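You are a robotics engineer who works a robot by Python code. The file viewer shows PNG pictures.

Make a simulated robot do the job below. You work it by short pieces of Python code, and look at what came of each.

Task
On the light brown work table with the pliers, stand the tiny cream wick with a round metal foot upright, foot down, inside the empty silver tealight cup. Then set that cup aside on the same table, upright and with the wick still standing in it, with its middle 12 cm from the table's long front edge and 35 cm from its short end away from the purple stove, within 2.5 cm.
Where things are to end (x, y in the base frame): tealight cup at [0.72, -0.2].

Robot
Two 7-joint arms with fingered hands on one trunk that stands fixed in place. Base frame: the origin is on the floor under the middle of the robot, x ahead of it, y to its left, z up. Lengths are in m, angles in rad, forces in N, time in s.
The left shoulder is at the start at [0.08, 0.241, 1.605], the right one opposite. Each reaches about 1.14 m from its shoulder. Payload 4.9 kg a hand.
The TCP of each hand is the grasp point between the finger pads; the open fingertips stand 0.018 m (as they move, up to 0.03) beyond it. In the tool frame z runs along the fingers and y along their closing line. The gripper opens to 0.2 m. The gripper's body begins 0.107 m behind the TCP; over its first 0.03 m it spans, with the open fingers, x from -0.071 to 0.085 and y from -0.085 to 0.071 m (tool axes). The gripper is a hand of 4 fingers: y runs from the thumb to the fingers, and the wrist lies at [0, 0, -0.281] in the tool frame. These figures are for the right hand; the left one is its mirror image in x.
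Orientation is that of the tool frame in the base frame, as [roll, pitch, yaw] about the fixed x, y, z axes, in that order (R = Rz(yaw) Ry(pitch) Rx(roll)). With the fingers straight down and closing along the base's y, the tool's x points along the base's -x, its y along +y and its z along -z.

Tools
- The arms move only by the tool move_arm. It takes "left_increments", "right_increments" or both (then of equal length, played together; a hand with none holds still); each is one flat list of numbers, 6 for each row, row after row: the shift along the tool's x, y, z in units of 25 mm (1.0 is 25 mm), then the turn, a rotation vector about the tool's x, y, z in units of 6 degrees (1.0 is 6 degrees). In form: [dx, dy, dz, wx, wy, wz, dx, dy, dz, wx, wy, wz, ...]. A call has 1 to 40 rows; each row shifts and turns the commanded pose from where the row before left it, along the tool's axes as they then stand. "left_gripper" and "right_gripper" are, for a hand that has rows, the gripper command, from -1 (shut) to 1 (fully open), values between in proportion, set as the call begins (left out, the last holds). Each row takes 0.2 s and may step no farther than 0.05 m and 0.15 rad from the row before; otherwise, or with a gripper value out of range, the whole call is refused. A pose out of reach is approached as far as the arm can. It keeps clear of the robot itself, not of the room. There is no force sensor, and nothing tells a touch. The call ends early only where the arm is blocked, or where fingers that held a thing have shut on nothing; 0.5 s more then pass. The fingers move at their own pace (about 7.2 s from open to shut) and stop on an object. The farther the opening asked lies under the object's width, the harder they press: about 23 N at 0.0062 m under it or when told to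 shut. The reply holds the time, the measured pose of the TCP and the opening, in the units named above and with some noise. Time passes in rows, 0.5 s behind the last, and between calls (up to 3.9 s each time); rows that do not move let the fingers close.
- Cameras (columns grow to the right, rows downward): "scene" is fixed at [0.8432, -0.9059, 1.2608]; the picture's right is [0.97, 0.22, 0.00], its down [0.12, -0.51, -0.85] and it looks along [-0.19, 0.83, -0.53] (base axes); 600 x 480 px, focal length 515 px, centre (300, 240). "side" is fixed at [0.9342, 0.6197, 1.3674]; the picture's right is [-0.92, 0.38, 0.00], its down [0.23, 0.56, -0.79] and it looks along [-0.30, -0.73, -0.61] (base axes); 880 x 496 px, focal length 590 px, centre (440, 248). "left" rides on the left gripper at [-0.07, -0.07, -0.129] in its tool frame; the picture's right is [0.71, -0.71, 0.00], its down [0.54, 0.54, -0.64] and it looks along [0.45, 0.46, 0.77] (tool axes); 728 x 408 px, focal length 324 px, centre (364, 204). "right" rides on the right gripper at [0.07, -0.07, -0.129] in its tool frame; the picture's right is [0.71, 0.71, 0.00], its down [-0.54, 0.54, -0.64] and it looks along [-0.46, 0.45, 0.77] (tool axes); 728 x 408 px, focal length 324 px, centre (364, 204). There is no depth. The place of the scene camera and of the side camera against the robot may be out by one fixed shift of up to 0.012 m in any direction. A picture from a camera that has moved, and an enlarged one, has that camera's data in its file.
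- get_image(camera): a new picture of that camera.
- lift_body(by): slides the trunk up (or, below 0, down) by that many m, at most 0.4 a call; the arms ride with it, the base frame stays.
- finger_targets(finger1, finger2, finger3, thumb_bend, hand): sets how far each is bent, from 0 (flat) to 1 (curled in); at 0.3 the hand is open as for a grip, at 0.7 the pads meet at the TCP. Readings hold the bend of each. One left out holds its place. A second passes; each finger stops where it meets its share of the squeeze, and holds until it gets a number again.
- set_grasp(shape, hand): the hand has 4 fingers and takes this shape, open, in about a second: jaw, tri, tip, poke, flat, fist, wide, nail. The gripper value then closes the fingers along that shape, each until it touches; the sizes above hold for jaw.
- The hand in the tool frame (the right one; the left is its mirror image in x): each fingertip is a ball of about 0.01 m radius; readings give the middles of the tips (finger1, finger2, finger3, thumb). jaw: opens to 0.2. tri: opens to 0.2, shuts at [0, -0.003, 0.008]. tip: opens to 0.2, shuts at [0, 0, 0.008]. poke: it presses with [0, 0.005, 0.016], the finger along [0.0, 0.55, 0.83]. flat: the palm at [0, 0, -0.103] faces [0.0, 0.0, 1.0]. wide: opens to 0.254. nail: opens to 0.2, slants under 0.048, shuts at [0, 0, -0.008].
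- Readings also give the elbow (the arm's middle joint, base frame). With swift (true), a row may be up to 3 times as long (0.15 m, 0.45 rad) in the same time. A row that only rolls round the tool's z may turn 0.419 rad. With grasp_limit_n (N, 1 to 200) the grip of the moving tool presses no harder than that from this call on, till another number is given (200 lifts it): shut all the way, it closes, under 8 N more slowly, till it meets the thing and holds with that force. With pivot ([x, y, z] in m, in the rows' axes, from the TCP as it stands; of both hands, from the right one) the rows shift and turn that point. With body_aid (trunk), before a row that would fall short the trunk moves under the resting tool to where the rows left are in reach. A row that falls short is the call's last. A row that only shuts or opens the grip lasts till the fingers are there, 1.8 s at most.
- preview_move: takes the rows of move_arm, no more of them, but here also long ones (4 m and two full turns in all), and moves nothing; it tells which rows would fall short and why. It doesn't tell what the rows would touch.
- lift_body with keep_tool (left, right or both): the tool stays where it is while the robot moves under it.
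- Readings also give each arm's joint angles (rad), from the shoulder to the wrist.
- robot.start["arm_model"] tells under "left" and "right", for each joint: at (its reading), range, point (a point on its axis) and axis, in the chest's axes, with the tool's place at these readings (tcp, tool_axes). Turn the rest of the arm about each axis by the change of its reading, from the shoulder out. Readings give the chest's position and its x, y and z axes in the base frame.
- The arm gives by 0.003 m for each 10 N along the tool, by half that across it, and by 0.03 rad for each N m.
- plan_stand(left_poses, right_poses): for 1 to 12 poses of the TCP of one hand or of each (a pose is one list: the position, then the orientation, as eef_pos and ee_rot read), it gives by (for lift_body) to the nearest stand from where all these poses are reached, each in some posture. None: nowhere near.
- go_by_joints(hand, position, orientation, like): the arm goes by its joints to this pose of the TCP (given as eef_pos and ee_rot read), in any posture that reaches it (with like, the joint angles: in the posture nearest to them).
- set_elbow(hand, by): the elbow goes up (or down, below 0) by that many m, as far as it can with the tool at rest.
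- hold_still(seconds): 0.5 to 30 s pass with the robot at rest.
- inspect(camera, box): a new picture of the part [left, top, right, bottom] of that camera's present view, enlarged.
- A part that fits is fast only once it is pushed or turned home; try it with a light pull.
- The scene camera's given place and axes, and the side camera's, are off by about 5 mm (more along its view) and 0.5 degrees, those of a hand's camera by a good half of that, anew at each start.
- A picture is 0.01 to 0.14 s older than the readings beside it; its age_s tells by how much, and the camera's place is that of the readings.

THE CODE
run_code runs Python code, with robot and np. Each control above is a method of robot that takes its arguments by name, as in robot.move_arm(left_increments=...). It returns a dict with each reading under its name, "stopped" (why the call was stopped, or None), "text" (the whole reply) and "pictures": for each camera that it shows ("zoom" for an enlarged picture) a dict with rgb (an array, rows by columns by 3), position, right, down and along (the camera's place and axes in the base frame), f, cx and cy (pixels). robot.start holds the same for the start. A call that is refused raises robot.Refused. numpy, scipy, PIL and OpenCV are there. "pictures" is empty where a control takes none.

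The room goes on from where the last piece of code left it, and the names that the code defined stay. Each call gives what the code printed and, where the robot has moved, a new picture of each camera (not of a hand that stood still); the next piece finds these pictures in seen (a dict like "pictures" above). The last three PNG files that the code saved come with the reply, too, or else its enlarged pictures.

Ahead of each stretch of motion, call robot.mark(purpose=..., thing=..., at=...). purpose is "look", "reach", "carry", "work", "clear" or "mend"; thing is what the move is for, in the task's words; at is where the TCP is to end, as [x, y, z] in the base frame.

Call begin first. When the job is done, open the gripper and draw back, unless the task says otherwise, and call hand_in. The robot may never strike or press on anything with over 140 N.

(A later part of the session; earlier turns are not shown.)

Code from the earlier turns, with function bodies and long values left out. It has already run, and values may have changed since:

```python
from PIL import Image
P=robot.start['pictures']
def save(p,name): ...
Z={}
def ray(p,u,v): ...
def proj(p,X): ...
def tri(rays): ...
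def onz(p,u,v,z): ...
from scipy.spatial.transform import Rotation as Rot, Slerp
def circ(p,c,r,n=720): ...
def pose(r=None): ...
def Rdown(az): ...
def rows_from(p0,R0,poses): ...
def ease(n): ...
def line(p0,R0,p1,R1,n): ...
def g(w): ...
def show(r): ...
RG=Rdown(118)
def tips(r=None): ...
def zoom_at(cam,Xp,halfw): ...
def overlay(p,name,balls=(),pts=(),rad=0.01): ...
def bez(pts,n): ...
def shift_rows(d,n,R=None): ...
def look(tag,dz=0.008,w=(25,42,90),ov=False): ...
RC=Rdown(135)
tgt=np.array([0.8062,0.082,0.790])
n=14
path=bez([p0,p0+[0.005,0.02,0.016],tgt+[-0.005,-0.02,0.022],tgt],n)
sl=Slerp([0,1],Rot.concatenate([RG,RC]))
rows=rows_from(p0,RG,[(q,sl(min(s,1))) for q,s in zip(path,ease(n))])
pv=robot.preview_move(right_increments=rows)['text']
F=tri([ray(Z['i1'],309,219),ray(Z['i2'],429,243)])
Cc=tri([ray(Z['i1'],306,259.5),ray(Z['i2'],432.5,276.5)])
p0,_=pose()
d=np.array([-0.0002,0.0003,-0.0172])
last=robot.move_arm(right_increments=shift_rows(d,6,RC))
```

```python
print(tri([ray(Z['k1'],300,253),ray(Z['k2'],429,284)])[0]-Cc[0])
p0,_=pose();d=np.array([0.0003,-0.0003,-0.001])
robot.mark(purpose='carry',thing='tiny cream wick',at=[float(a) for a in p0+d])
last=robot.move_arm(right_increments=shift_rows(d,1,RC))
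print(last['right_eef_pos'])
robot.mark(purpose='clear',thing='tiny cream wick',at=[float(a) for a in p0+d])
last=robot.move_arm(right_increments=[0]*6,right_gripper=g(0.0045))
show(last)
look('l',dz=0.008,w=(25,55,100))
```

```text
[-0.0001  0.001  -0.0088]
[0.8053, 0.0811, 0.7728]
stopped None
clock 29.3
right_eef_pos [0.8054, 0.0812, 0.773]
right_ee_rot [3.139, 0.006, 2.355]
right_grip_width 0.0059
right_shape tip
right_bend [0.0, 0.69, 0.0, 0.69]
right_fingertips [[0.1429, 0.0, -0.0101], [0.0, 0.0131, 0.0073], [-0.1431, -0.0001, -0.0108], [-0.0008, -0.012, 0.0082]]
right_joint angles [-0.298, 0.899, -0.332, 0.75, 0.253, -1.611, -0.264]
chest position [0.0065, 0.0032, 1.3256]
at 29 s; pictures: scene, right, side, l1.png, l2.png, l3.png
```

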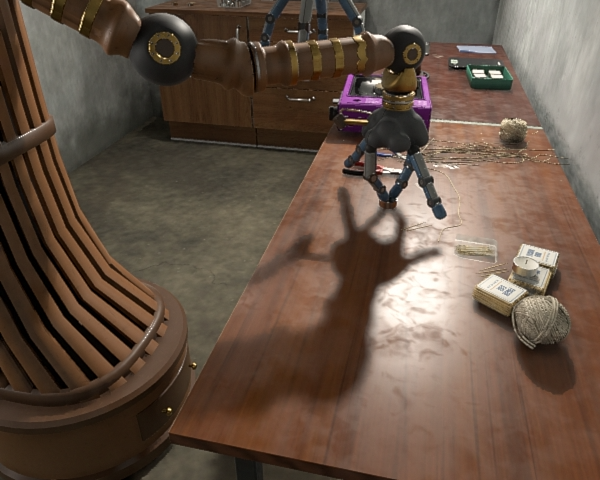

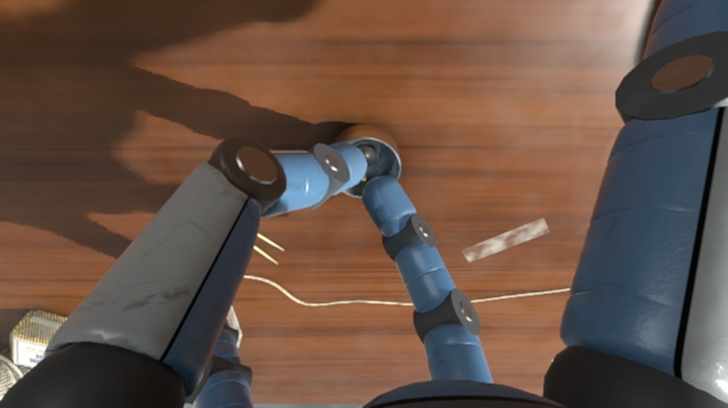

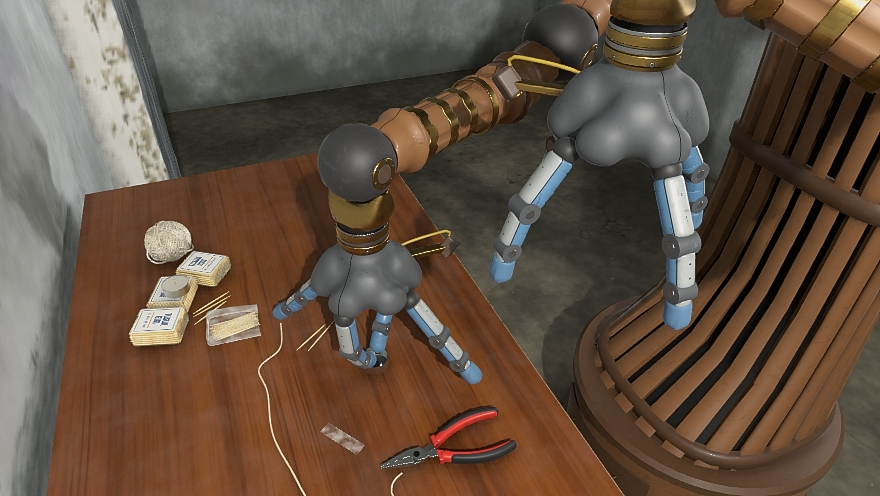

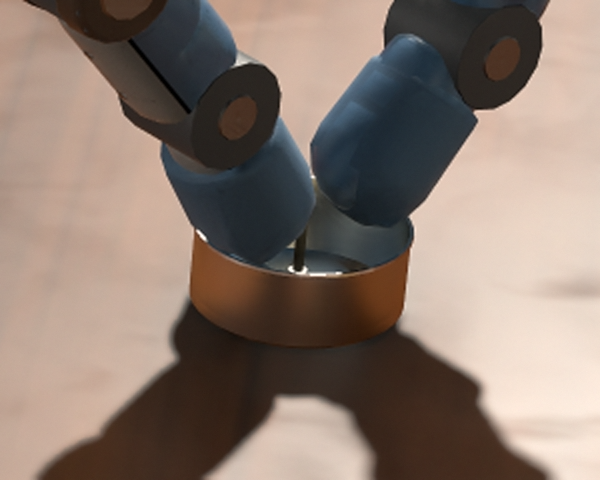

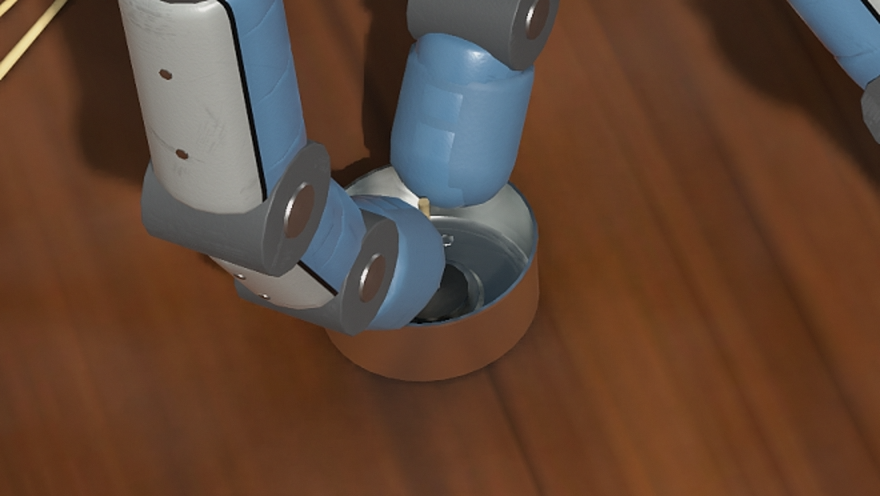

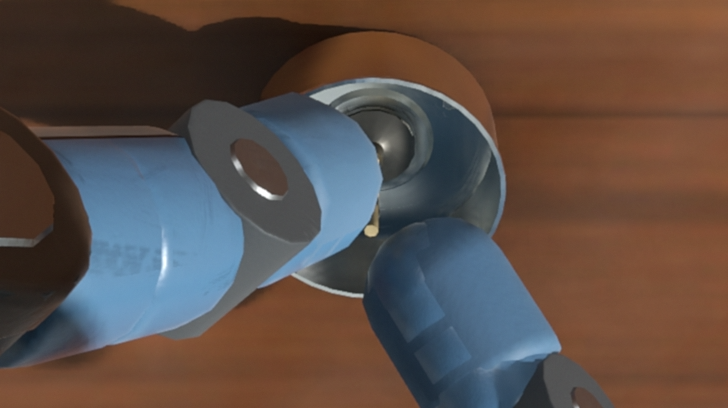

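```python
rl=last
p0,_=pose()
robot.mark(purpose='clear',thing='tiny cream wick',at=[float(a) for a in p0+[0,0,0.007]])
last=robot.move_arm(right_increments=shift_rows([0,0,0.007],2,RC))
robot.mark(purpose='reach',thing='silver tealight cup',at=[0.8055,0.081,0.762])
last=robot.move_arm(right_increments=shift_rows([0,0,0.002],7,RC),right_gripper=g(0.052))
show(last)
look('m',dz=0.010,w=(30,65,140))
```

```text
stopped None
clock 32.2
right_eef_pos [0.8058, 0.0809, 0.783]
right_ee_rot [3.139, 0.006, 2.355]
right_grip_width 0.0537
right_shape tip
right_bend [0.0, 0.6, 0.0, 0.59]
right_fingertips [[0.1466, 0.0002, -0.0131], [0.0001, 0.0353, 0.0081], [-0.1458, 0.0002, -0.013], [0.0004, -0.0363, 0.0081]]
right_joint angles [-0.293, 0.897, -0.33, 0.777, 0.251, -1.634, -0.262]
chest position [0.0065, 0.0032, 1.3256]
at 32 s; pictures: scene, right, side, m1.png, m2.png, m3.png
```

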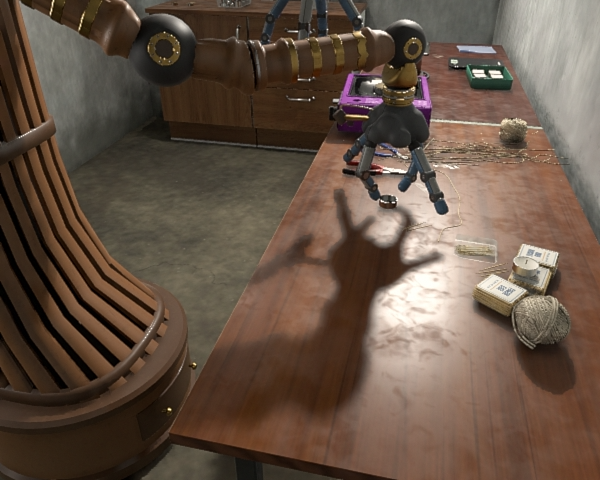

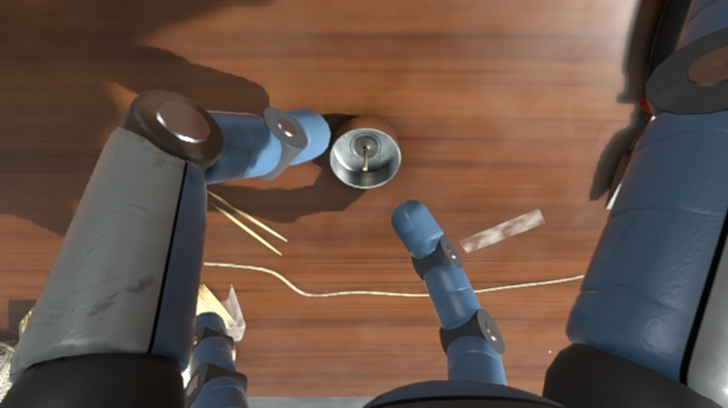

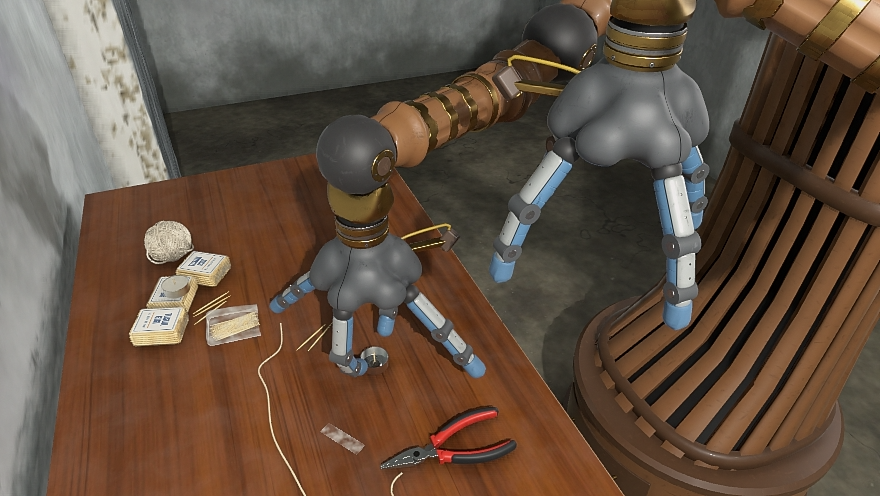

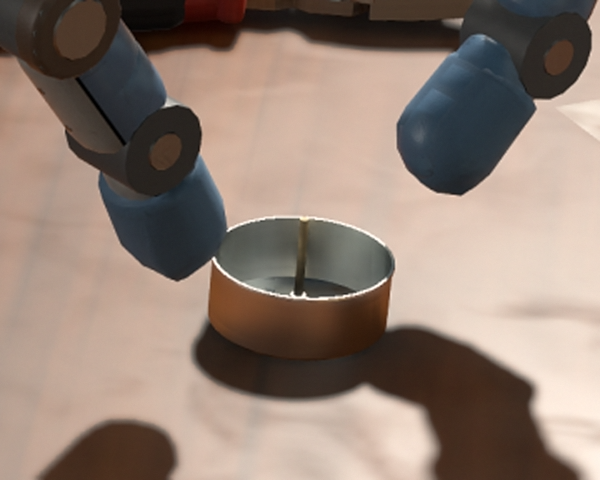

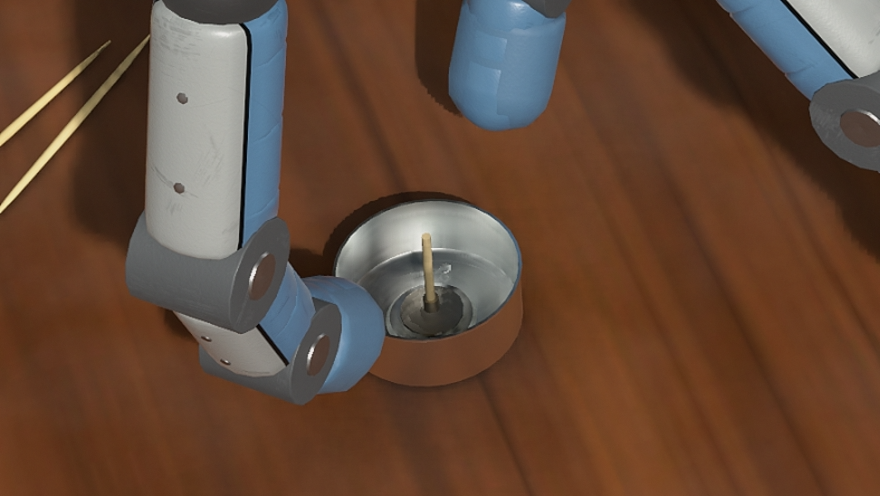

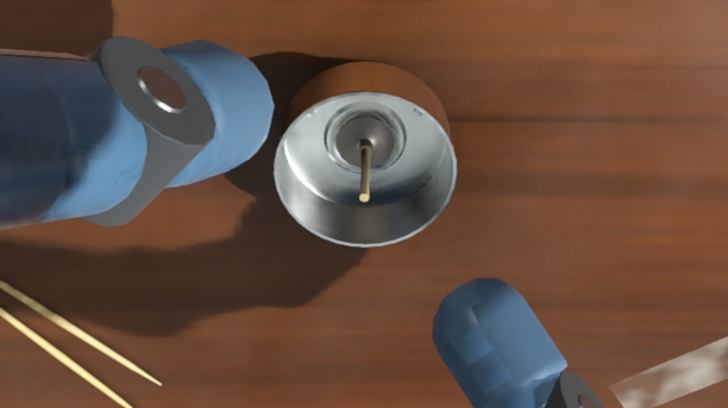

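```python
th=tri([ray(Z['m1'],177,228),ray(Z['m2'],499,80)]);f2=tri([ray(Z['m1'],444,141),ray(Z['m2'],334,336)])
rim=tri([ray(Z['m1'],303.5,257),ray(Z['m2'],428,270)])
top=tri([ray(Z['m1'],304,219),ray(Z['m2'],426.5,236)])
print(th,f2,rim,top,sep='\n');print((th[0]+f2[0])/2-rim[0],np.linalg.norm(th[0]-f2[0]))
T=tips();print((T[1]+T[3])/2,(th[0]+f2[0])/2-(T[1]+T[3])/2)
```

```text
(array([0.7826, 0.0529, 0.7786]), [array([-0.0006,  0.    ,  0.0001]), array([ 0.0006, -0.    , -0.0001])])
(array([0.8337, 0.1065, 0.7786]), [array([-0.0006,  0.    ,  0.0001]), array([ 0.0006, -0.    , -0.0001])])
(array([0.8079, 0.0813, 0.7606]), [array([-0.0007,  0.    ,  0.0001]), array([ 0.0007, -0.    , -0.0001])])
(array([0.8073, 0.0806, 0.7698]), [array([-0.0008,  0.    ,  0.0001]), array([ 0.0008, -0.    , -0.0001])])
[ 0.0002 -0.0015  0.018 ] 0.074068577977457
[0.8053 0.0807 0.7749] [ 0.0029 -0.001   0.0038]
at 32 s; pictures: none, as the robot has not moved
```

```python
p0,_=pose();d=np.array([-0.0002,0.0010,-0.0202])
robot.mark(purpose='reach',thing='silver tealight cup',at=[float(a) for a in p0+d])
last=robot.move_arm(right_increments=shift_rows(d,5,RC))
show(last);print(np.array(last['right_eef_pos'])-p0)
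look('n',dz=0.0,w=(30,65,140))
```

```text
stopped None
clock 33.6
right_eef_pos [0.8051, 0.082, 0.7625]
right_ee_rot [3.139, 0.006, 2.355]
right_grip_width 0.0537
right_shape tip
right_bend [0.0, 0.6, 0.0, 0.59]
right_fingertips [[0.1466, 0.0002, -0.0131], [0.0001, 0.0353, 0.0081], [-0.1458, 0.0002, -0.013], [0.0004, -0.0363, 0.0081]]
right_joint angles [-0.305, 0.906, -0.33, 0.71, 0.253, -1.58, -0.267]
chest position [0.0064, 0.0032, 1.3256]
[-0.0007  0.0011 -0.0205]
at 34 s; pictures: scene, right, side, n1.png, n2.png, n3.png
```

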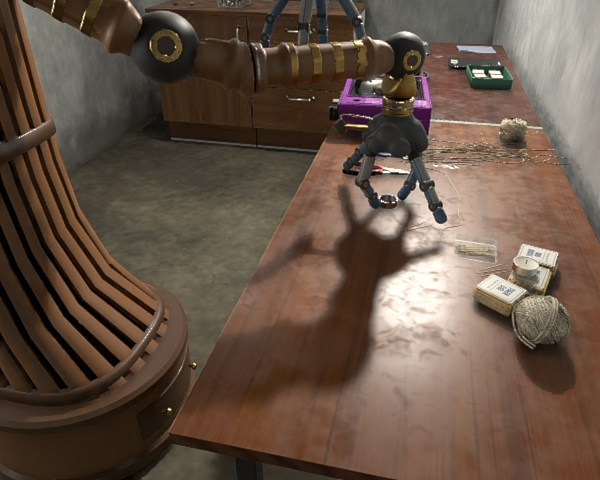

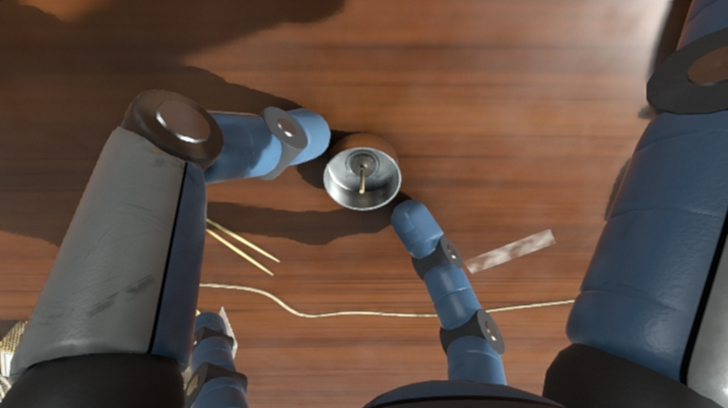

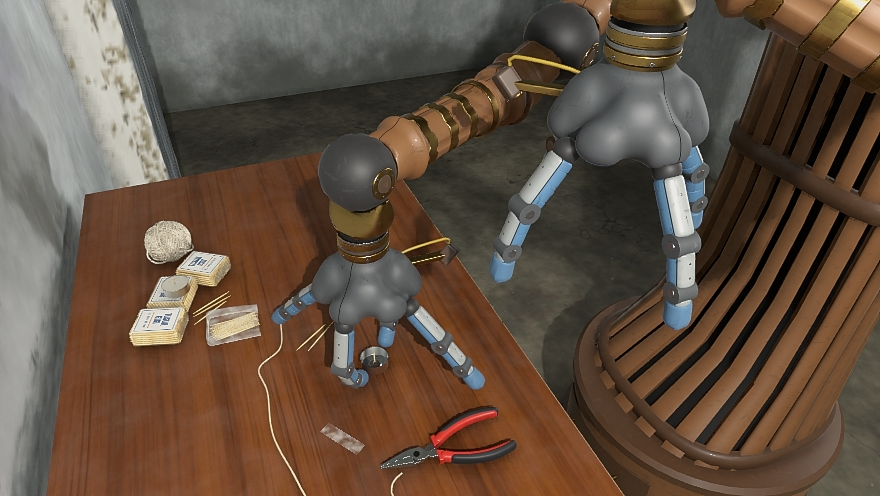

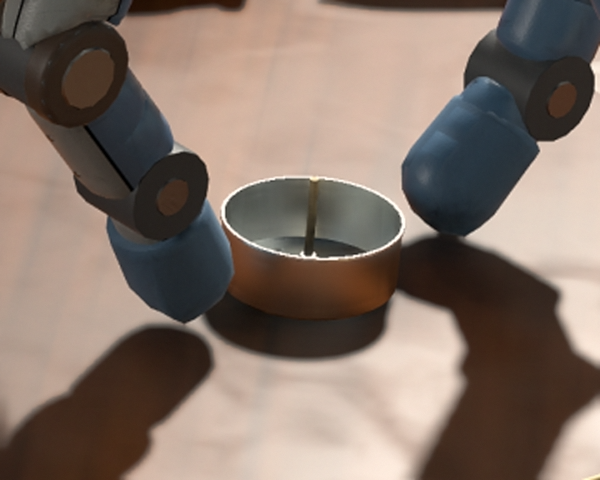

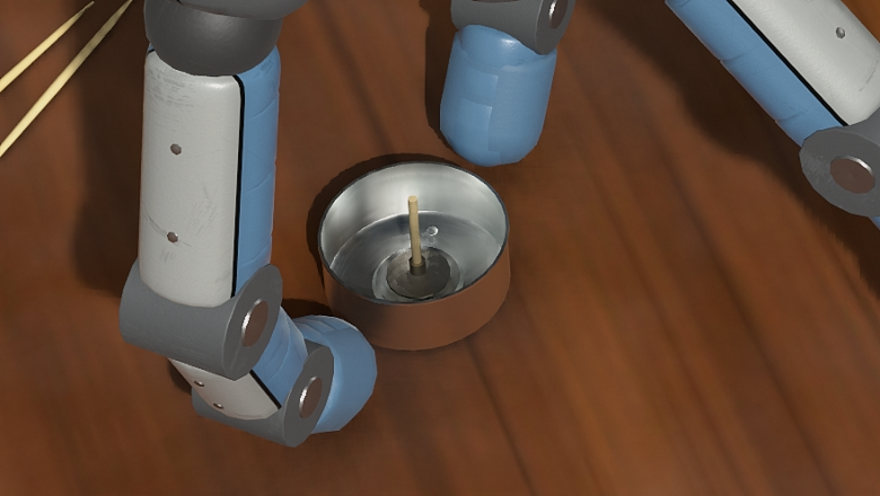

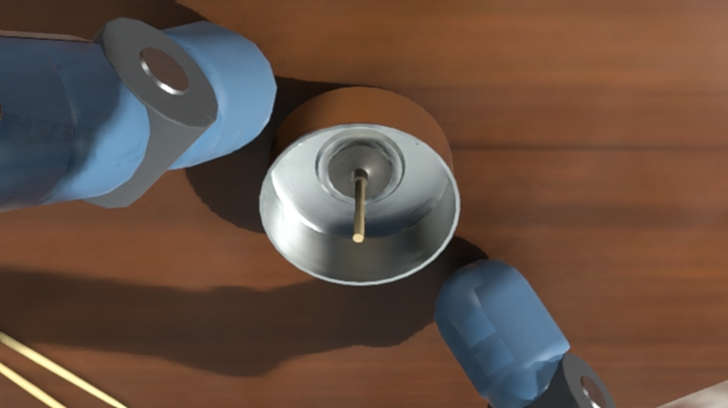

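```python
rn=last
last=robot.move_arm(right_increments=[0]*6,right_gripper=-1,grasp_limit_n=3)
show(last)
look('o',dz=0.0,w=(30,65,140))
```

```text
stopped None
clock 35.1
right_eef_pos [0.8051, 0.082, 0.7628]
right_ee_rot [3.139, 0.006, 2.355]
right_grip_width 0.0336
right_shape tip
right_bend [0.08, 0.63, 0.09, 0.63]
right_fingertips [[0.1393, 0.0009, -0.0066], [0.0001, 0.027, 0.0075], [-0.1378, -0.0001, -0.0068], [0.0005, -0.0273, 0.0093]]
right_joint angles [-0.305, 0.906, -0.33, 0.71, 0.253, -1.58, -0.267]
chest position [0.0063, 0.0032, 1.3256]
at 35 s; pictures: scene, right, side, o1.png, o2.png, o3.png
```

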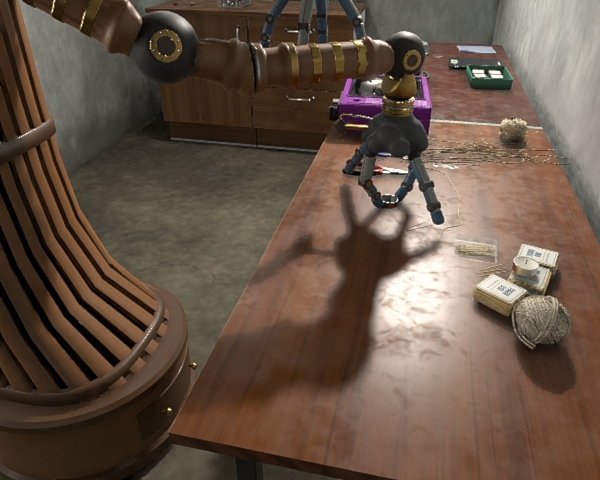

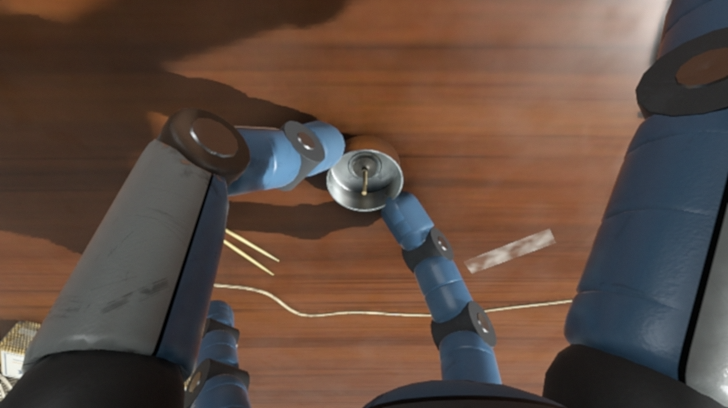

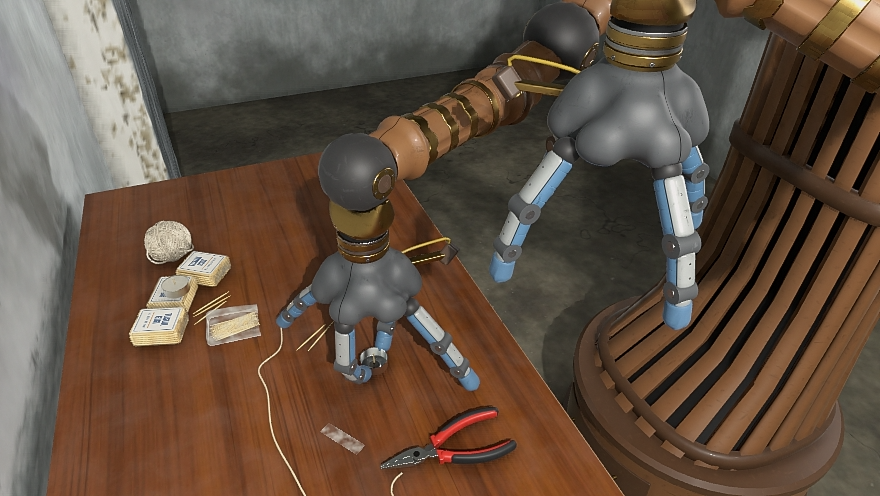

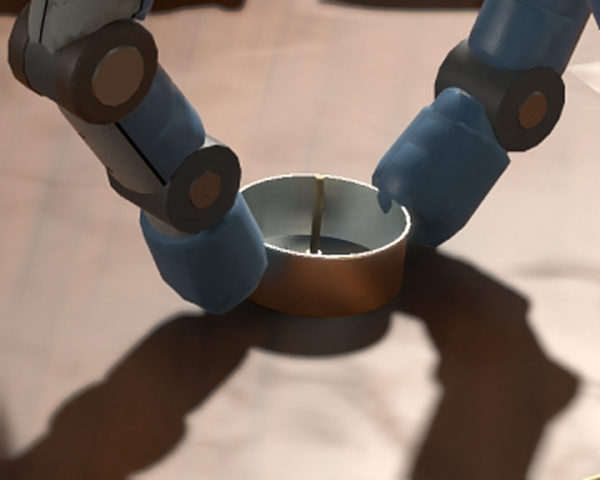

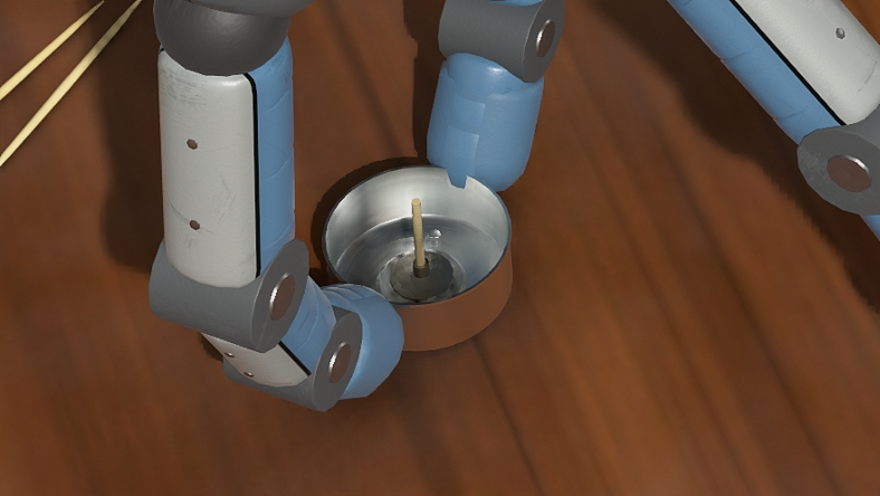

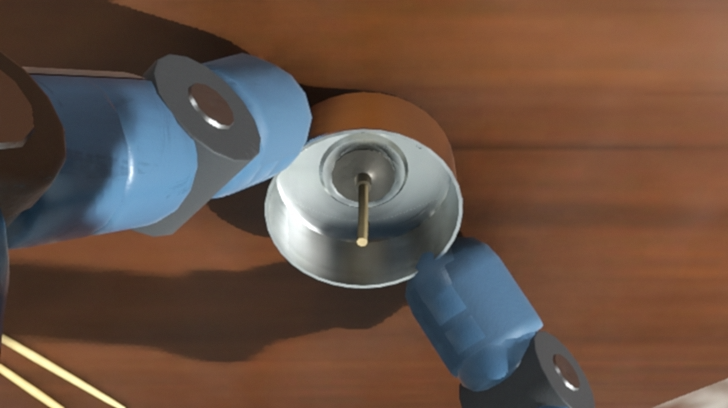

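```python
ro=last
robot.mark(purpose='carry',thing='silver tealight cup',at=[0.72,-0.2,0.762])
last=robot.move_arm(right_increments=shift_rows([0,0,0.016],5,RC))
show(last)
look('p',dz=0.0,w=(30,65,140))
```

```text
stopped None
clock 36.5
right_eef_pos [0.8062, 0.0811, 0.7767]
right_ee_rot [3.139, 0.006, 2.355]
right_grip_width 0.0346
right_shape tip
right_bend [0.15, 0.63, 0.15, 0.63]
right_fingertips [[0.1323, 0.0002, -0.0022], [0.0001, 0.027, 0.0075], [-0.1324, -0.0002, -0.0026], [0.0, -0.0265, 0.0081]]
right_joint angles [-0.298, 0.901, -0.328, 0.759, 0.251, -1.621, -0.262]
chest position [0.0065, 0.0032, 1.3256]
at 37 s; pictures: scene, right, side, p1.png, p2.png, p3.png
```

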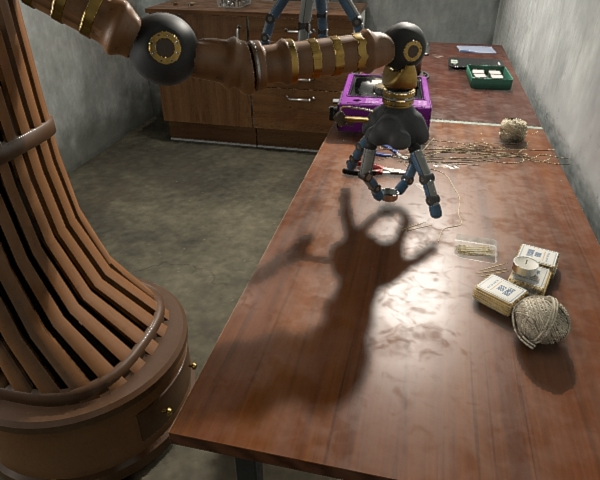

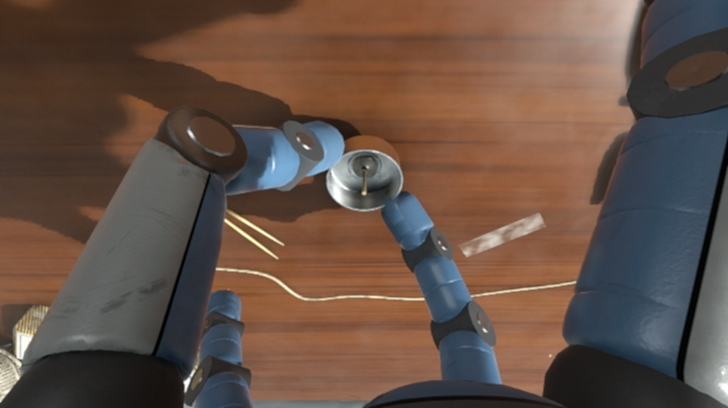

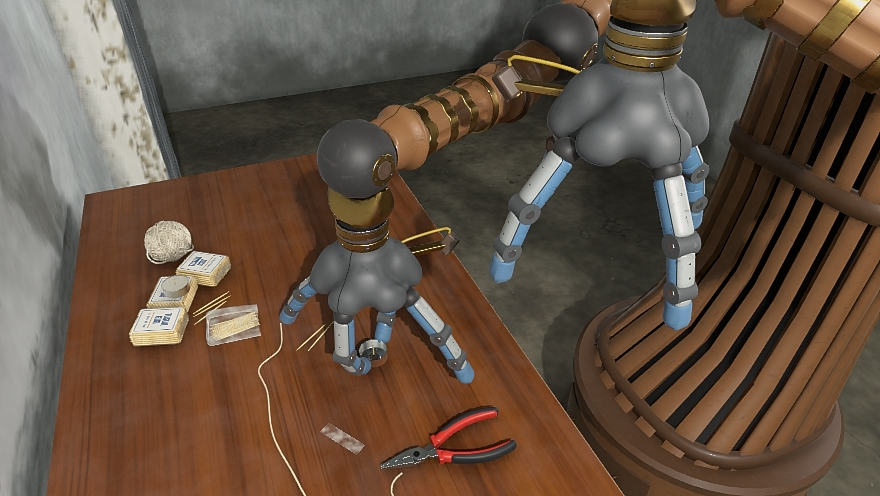

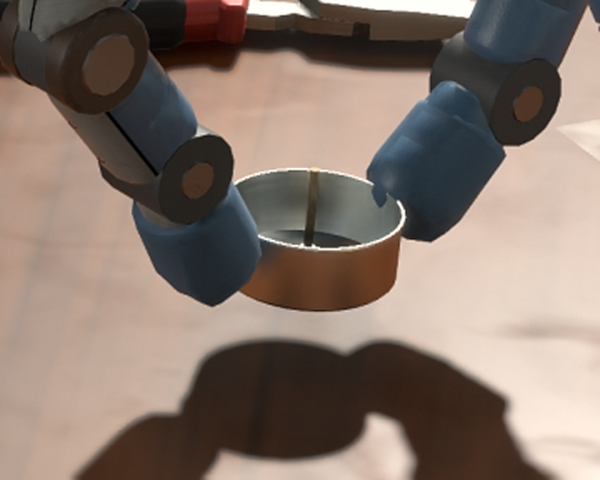

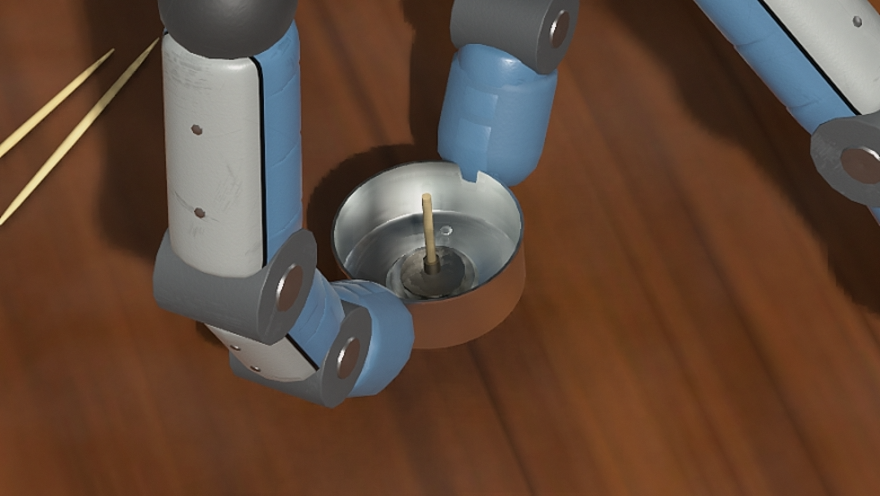

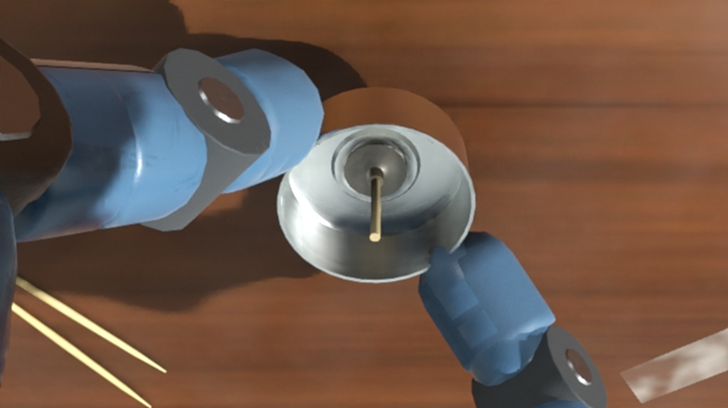

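```python
rp=last
print('tray corners',onz(P['side'],260,336,0.746),onz(P['side'],257,305,0.755),onz(P['scene'],455,252,0.746))
p0,R0=pose()
tgt=np.array([0.7205,-0.2015,0.769])
path=bez([p0,p0+[-0.01,-0.035,0.012],tgt+[0.004,0.012,0.022],tgt],20)
rows=rows_from(p0,RC,[(q,RC) for q in path])
pv=robot.preview_move(right_increments=rows)['text'];print(pv)
if pv.startswith('every'):
    robot.mark(purpose='carry',thing='silver tealight cup',at=[0.72,-0.2,0.762])
    last=robot.move_arm(right_increments=rows)
    show(last)
    look('q',dz=0.0,w=(40,55,140))
```

```text
tray corners [ 0.9463 -0.0338  0.746 ] [ 0.9402 -0.0917  0.755 ] [ 0.9422 -0.0755  0.746 ]
every row is in reach
right fingertips at the last pose, as now bent (base frame): [[0.627, -0.107, 0.771], [0.739, -0.181, 0.761], [0.813, -0.294, 0.772], [0.701, -0.22, 0.761]]
stopped None
clock 41.3
right_eef_pos [0.7192, -0.201, 0.7693]
right_ee_rot [3.141, 0.003, 2.356]
right_grip_width 0.0346
right_shape tip
right_bend [0.15, 0.63, 0.15, 0.63]
right_fingertips [[0.1323, 0.0002, -0.0022], [0.0001, 0.027, 0.0075], [-0.1324, -0.0002, -0.0026], [0.0, -0.0265, 0.0081]]
right_joint angles [0.164, 0.478, -0.325, 1.478, 0.155, -1.927, -0.604]
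chest position [0.0062, 0.0019, 1.3241]
at 41 s; pictures: scene, right, side, q1.png, q2.png, q3.png
```

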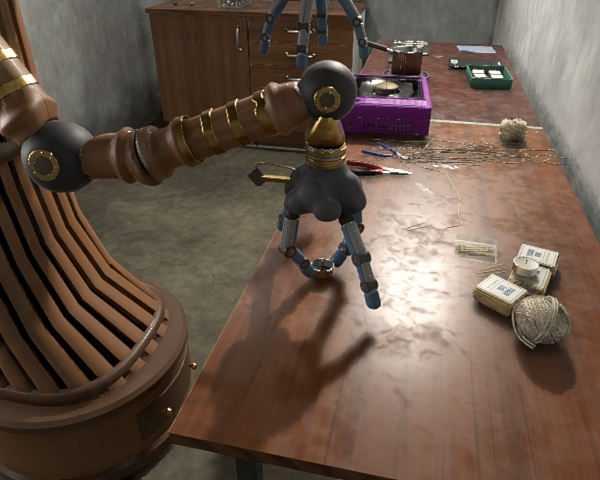

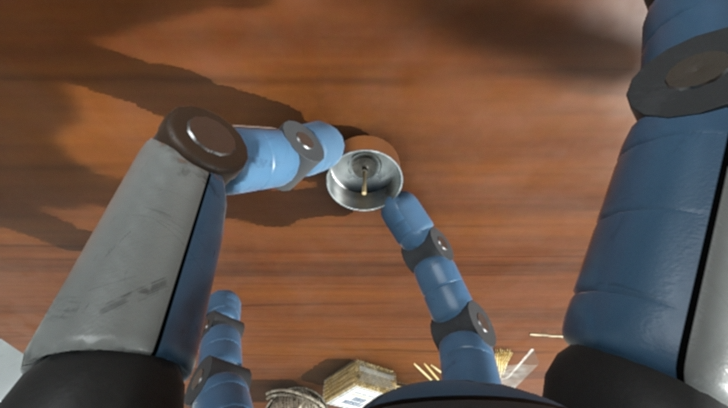

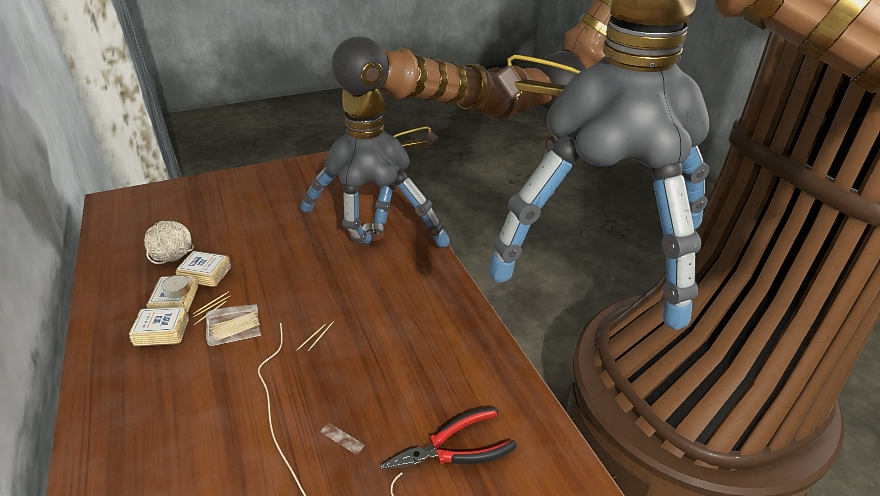

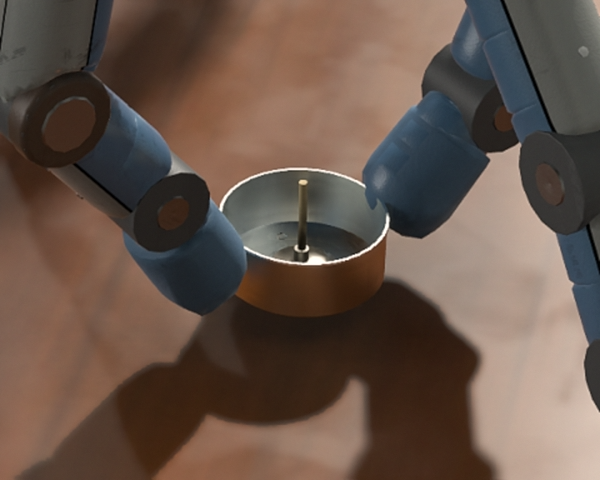

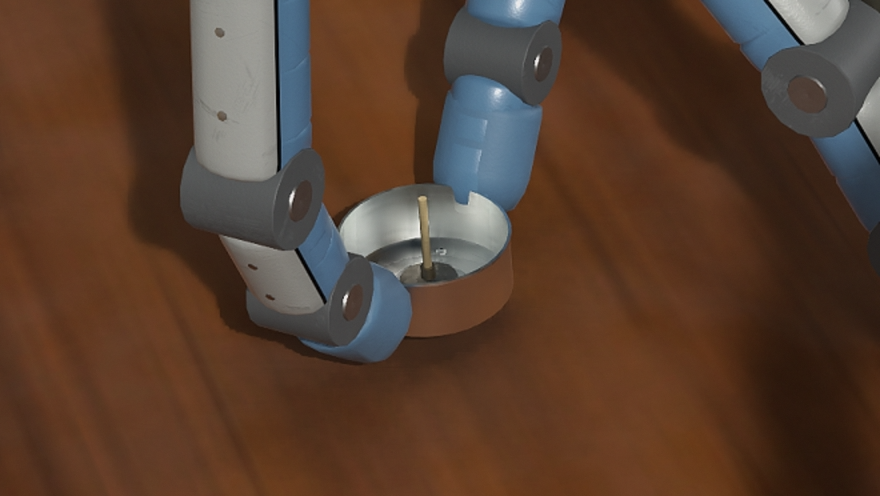

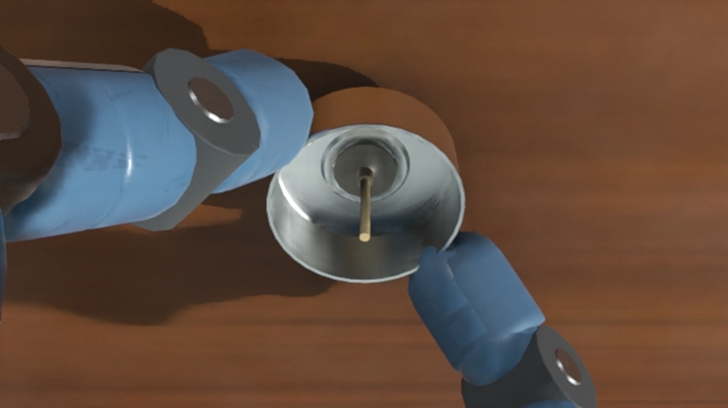

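```python
tp=tri([ray(Z['q1'],303.5,183),ray(Z['q2'],422.5,199)]);rm=tri([ray(Z['q1'],304.5,216),ray(Z['q2'],424,235)])
print(tp,rm)
gap=tp[0][2]-0.7691;print('gap',gap)
assert 0.005<gap<0.0095
p0,_=pose();d=np.array([0.0008,0.0005,-gap-0.0002])
robot.mark(purpose='carry',thing='silver tealight cup',at=[float(a) for a in p0+d])
last=robot.move_arm(right_increments=shift_rows(d,4,RC))
show(last)
look('r',dz=0.0,w=(40,55,140))
```

```text
(array([ 0.7206, -0.2006,  0.7758]), [array([-0.0013,  0.    ,  0.0004]), array([ 0.0013, -0.    , -0.0004])]) (array([ 0.721 , -0.2002,  0.7666]), [array([-0.0014,  0.0001,  0.0004]), array([ 0.0014, -0.0001, -0.0004])])
gap 0.0066548897742145785
stopped None
clock 42.3
right_eef_pos [0.7203, -0.2001, 0.7628]
right_ee_rot [3.141, 0.003, 2.356]
right_grip_width 0.0346
right_shape tip
right_bend [0.15, 0.63, 0.15, 0.63]
right_fingertips [[0.1323, 0.0002, -0.0022], [0.0001, 0.027, 0.0075], [-0.1324, -0.0002, -0.0026], [0.0, -0.0265, 0.0081]]
right_joint angles [0.164, 0.476, -0.325, 1.464, 0.155, -1.911, -0.606]
chest position [0.0062, 0.0019, 1.3241]
at 42 s; pictures: scene, right, side, r1.png, r2.png, r3.png
```

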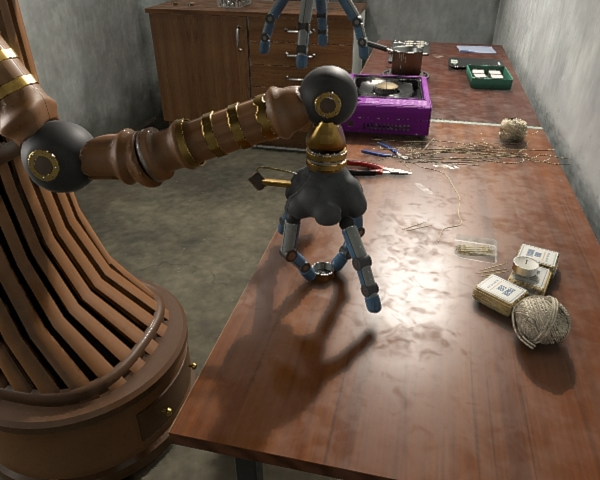

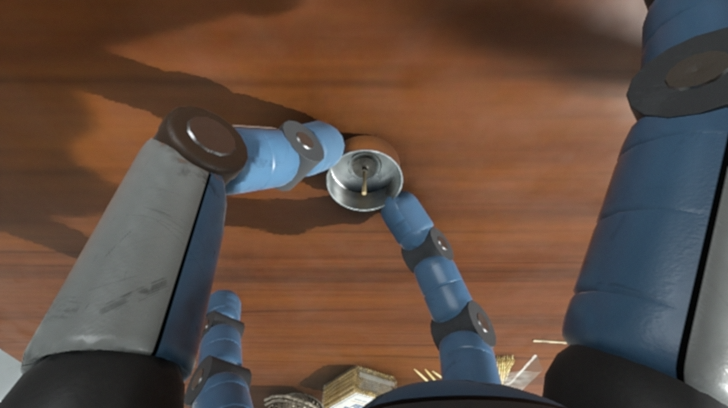

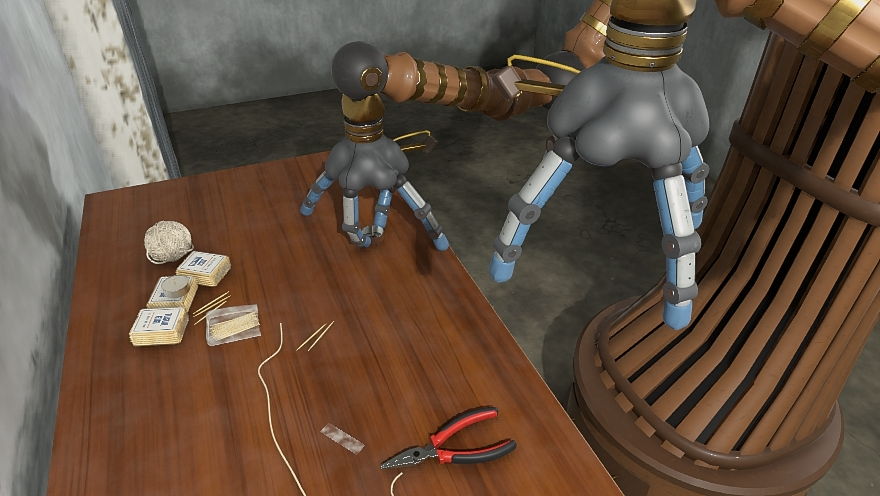

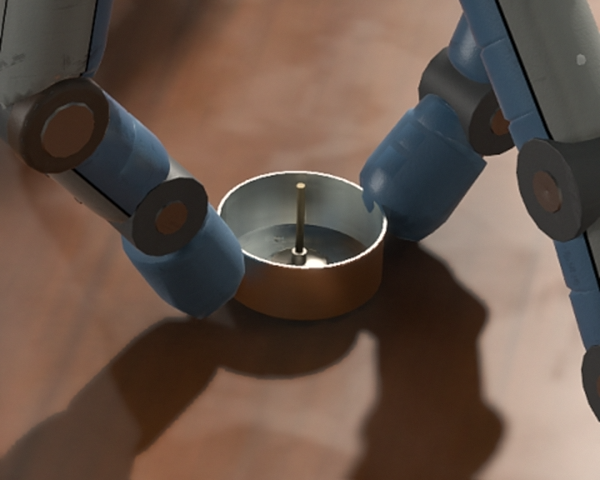

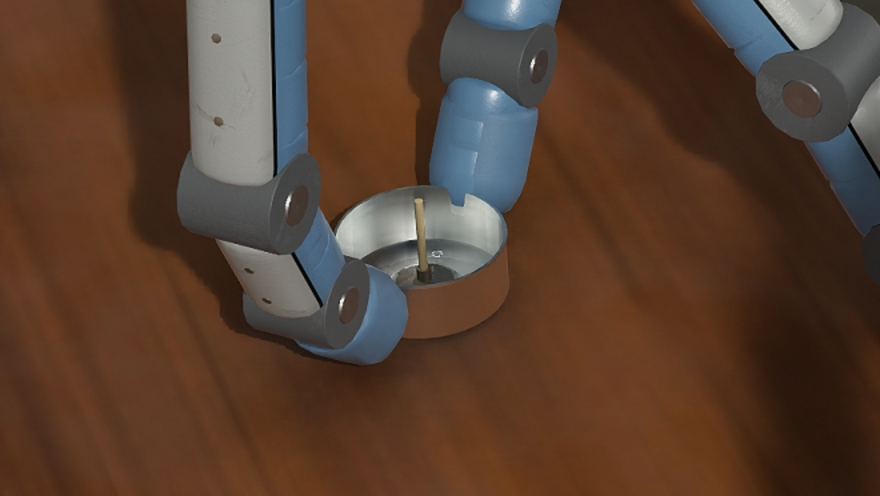

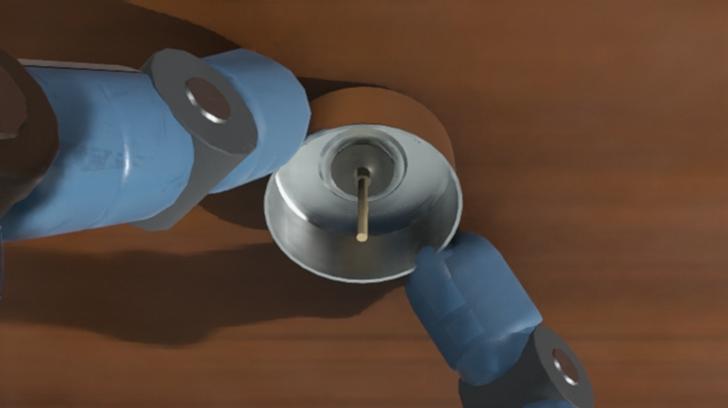

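```python
tp=tri([ray(Z['r1'],301,185.5),ray(Z['r2'],419,201)]);print(tp)
assert tp[0][2]-0.7691<0.0012
p0,_=pose()
rows=[0.0]*6*4+shift_rows([0,0,0.12],10,RC)
pv=robot.preview_move(right_increments=rows)['text'];print(pv)
assert pv.startswith('every')
robot.mark(purpose='clear',thing='silver tealight cup',at=[float(a) for a in p0+[0,0,0.12]])
last=robot.move_arm(right_increments=[0]*6,right_gripper=g(0.055))
print(last['right_grip_width'])
if last['right_grip_width']>0.047:
    last=robot.move_arm(right_increments=shift_rows([0,0,0.12],12,RC),right_gripper=1)
show(last)
cp=np.array([0.722,-0.2,0.757])
Z['s1']=zoom_at('scene',cp,30);Z['s2']=zoom_at('side',cp,42)
for k in ['s1','s2']: save(Z[k],k+'.png')
```

```text
(array([ 0.7219, -0.2006,  0.7692]), [array([-0.0013,  0.    ,  0.0004]), array([ 0.0013, -0.    , -0.0004])])
every row is in reach
right fingertips at the last pose, as now bent (base frame): [[0.627, -0.107, 0.884], [0.739, -0.181, 0.874], [0.814, -0.294, 0.885], [0.701, -0.219, 0.874]]
0.0528
stopped None
clock 46.7
right_eef_pos [0.7198, -0.2008, 0.8814]
right_ee_rot [3.141, 0.003, 2.356]
right_grip_width 0.1999
right_shape tip
right_bend [0.0, 0.3, 0.0, 0.3]
right_fingertips [[0.1439, -0.0001, -0.0114], [-0.0005, 0.1098, 0.008], [-0.1445, -0.0002, -0.0108], [-0.0001, -0.1097, 0.0077]]
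right_joint angles [0.564, 0.766, -0.96, 1.616, 0.677, -2.011, -0.216]
chest position [0.0067, 0.0011, 1.3233]
at 47 s; pictures: scene, right, side, s1.png, s2.png
```

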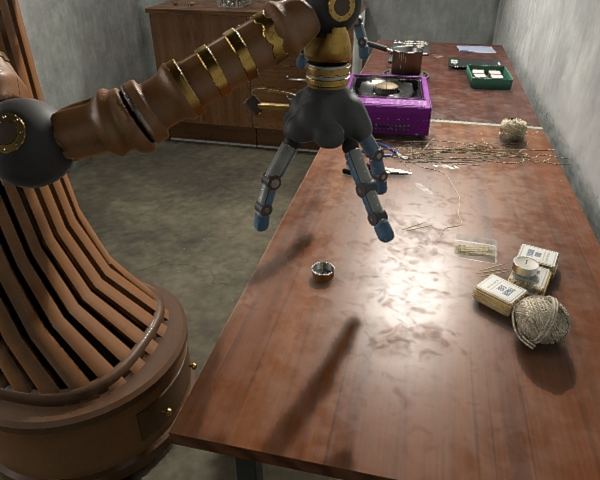

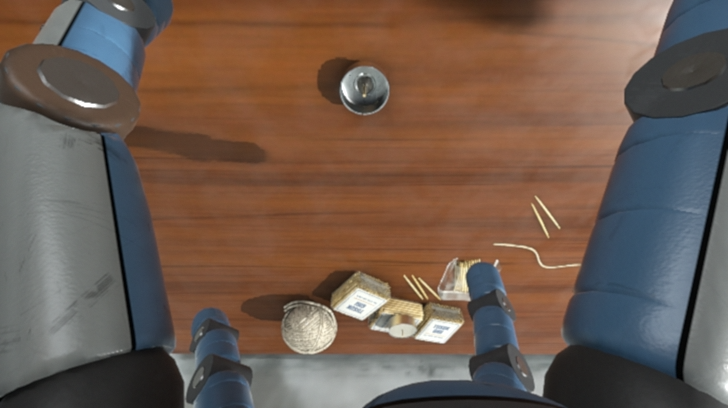

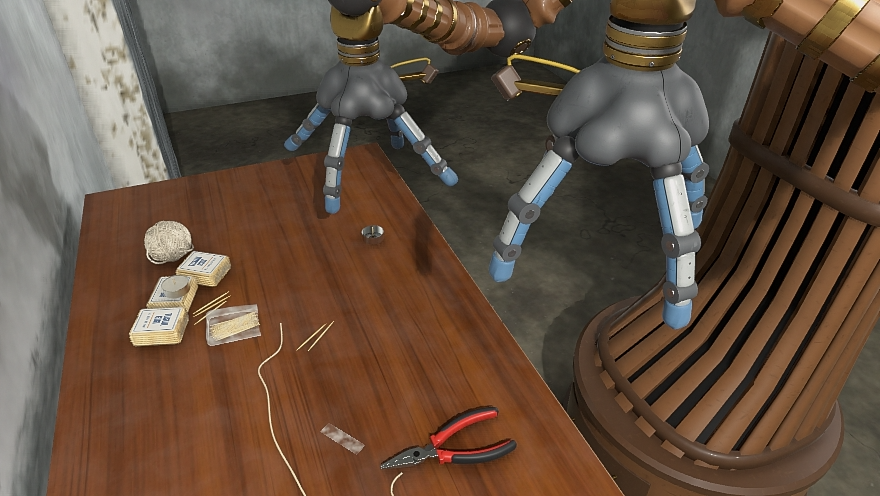

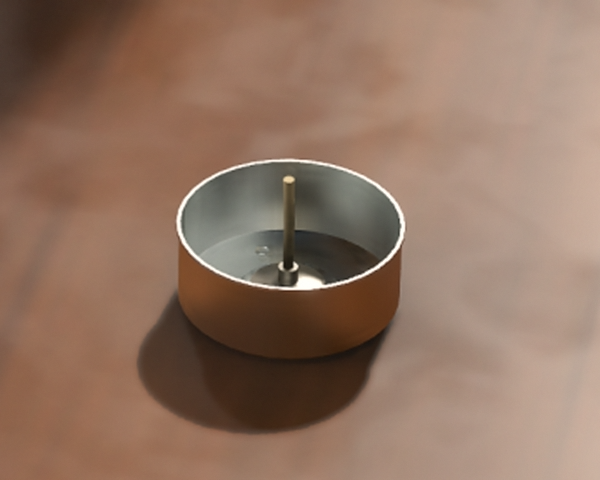

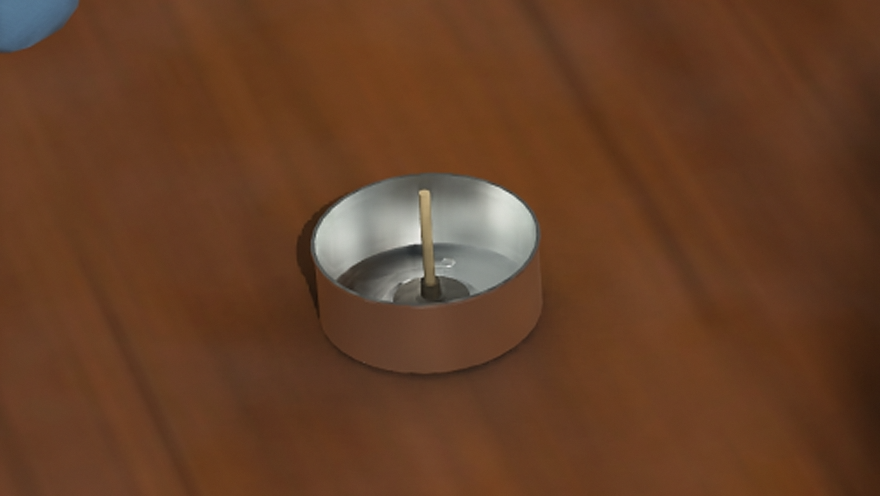

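```python
rm=tri([ray(Z['s1'],291,224),ray(Z['s2'],426,240)])[0]
tp=tri([ray(Z['s1'],289.5,179),ray(Z['s2'],424,192)])[0];cl=tri([ray(Z['s1'],288,267),ray(Z['s2'],430,282)])[0]
print('rim',rm,'wick axis',tp-cl)
def dist(a,b,c):
    u=(b-a)[:2];u/=np.linalg.norm(u);w=(c-a)[:2];return abs(u[0]*w[1]-u[1]*w[0])
for n,c,f,e in [('scene',(170,433),(320,150),(420,477)),('side',(378,143),(620,494),(86,194))]:
    c,f,e=[onz(P[n],*q,0.744) for q in (c,f,e)]
    print(n,'front',dist(c,f,rm),'end',dist(c,e,rm))
```

```text
rim [ 0.7221 -0.2004  0.7595] wick axis [-0.0002 -0.0003  0.0183]
scene front 0.11733231471178804 end 0.34868189844670056
side front 0.1146282700578852 end 0.34549199671362507
at 47 s; pictures: none, as the robot has not moved
```

Request:
hand_in()

```text
Handed in.
```

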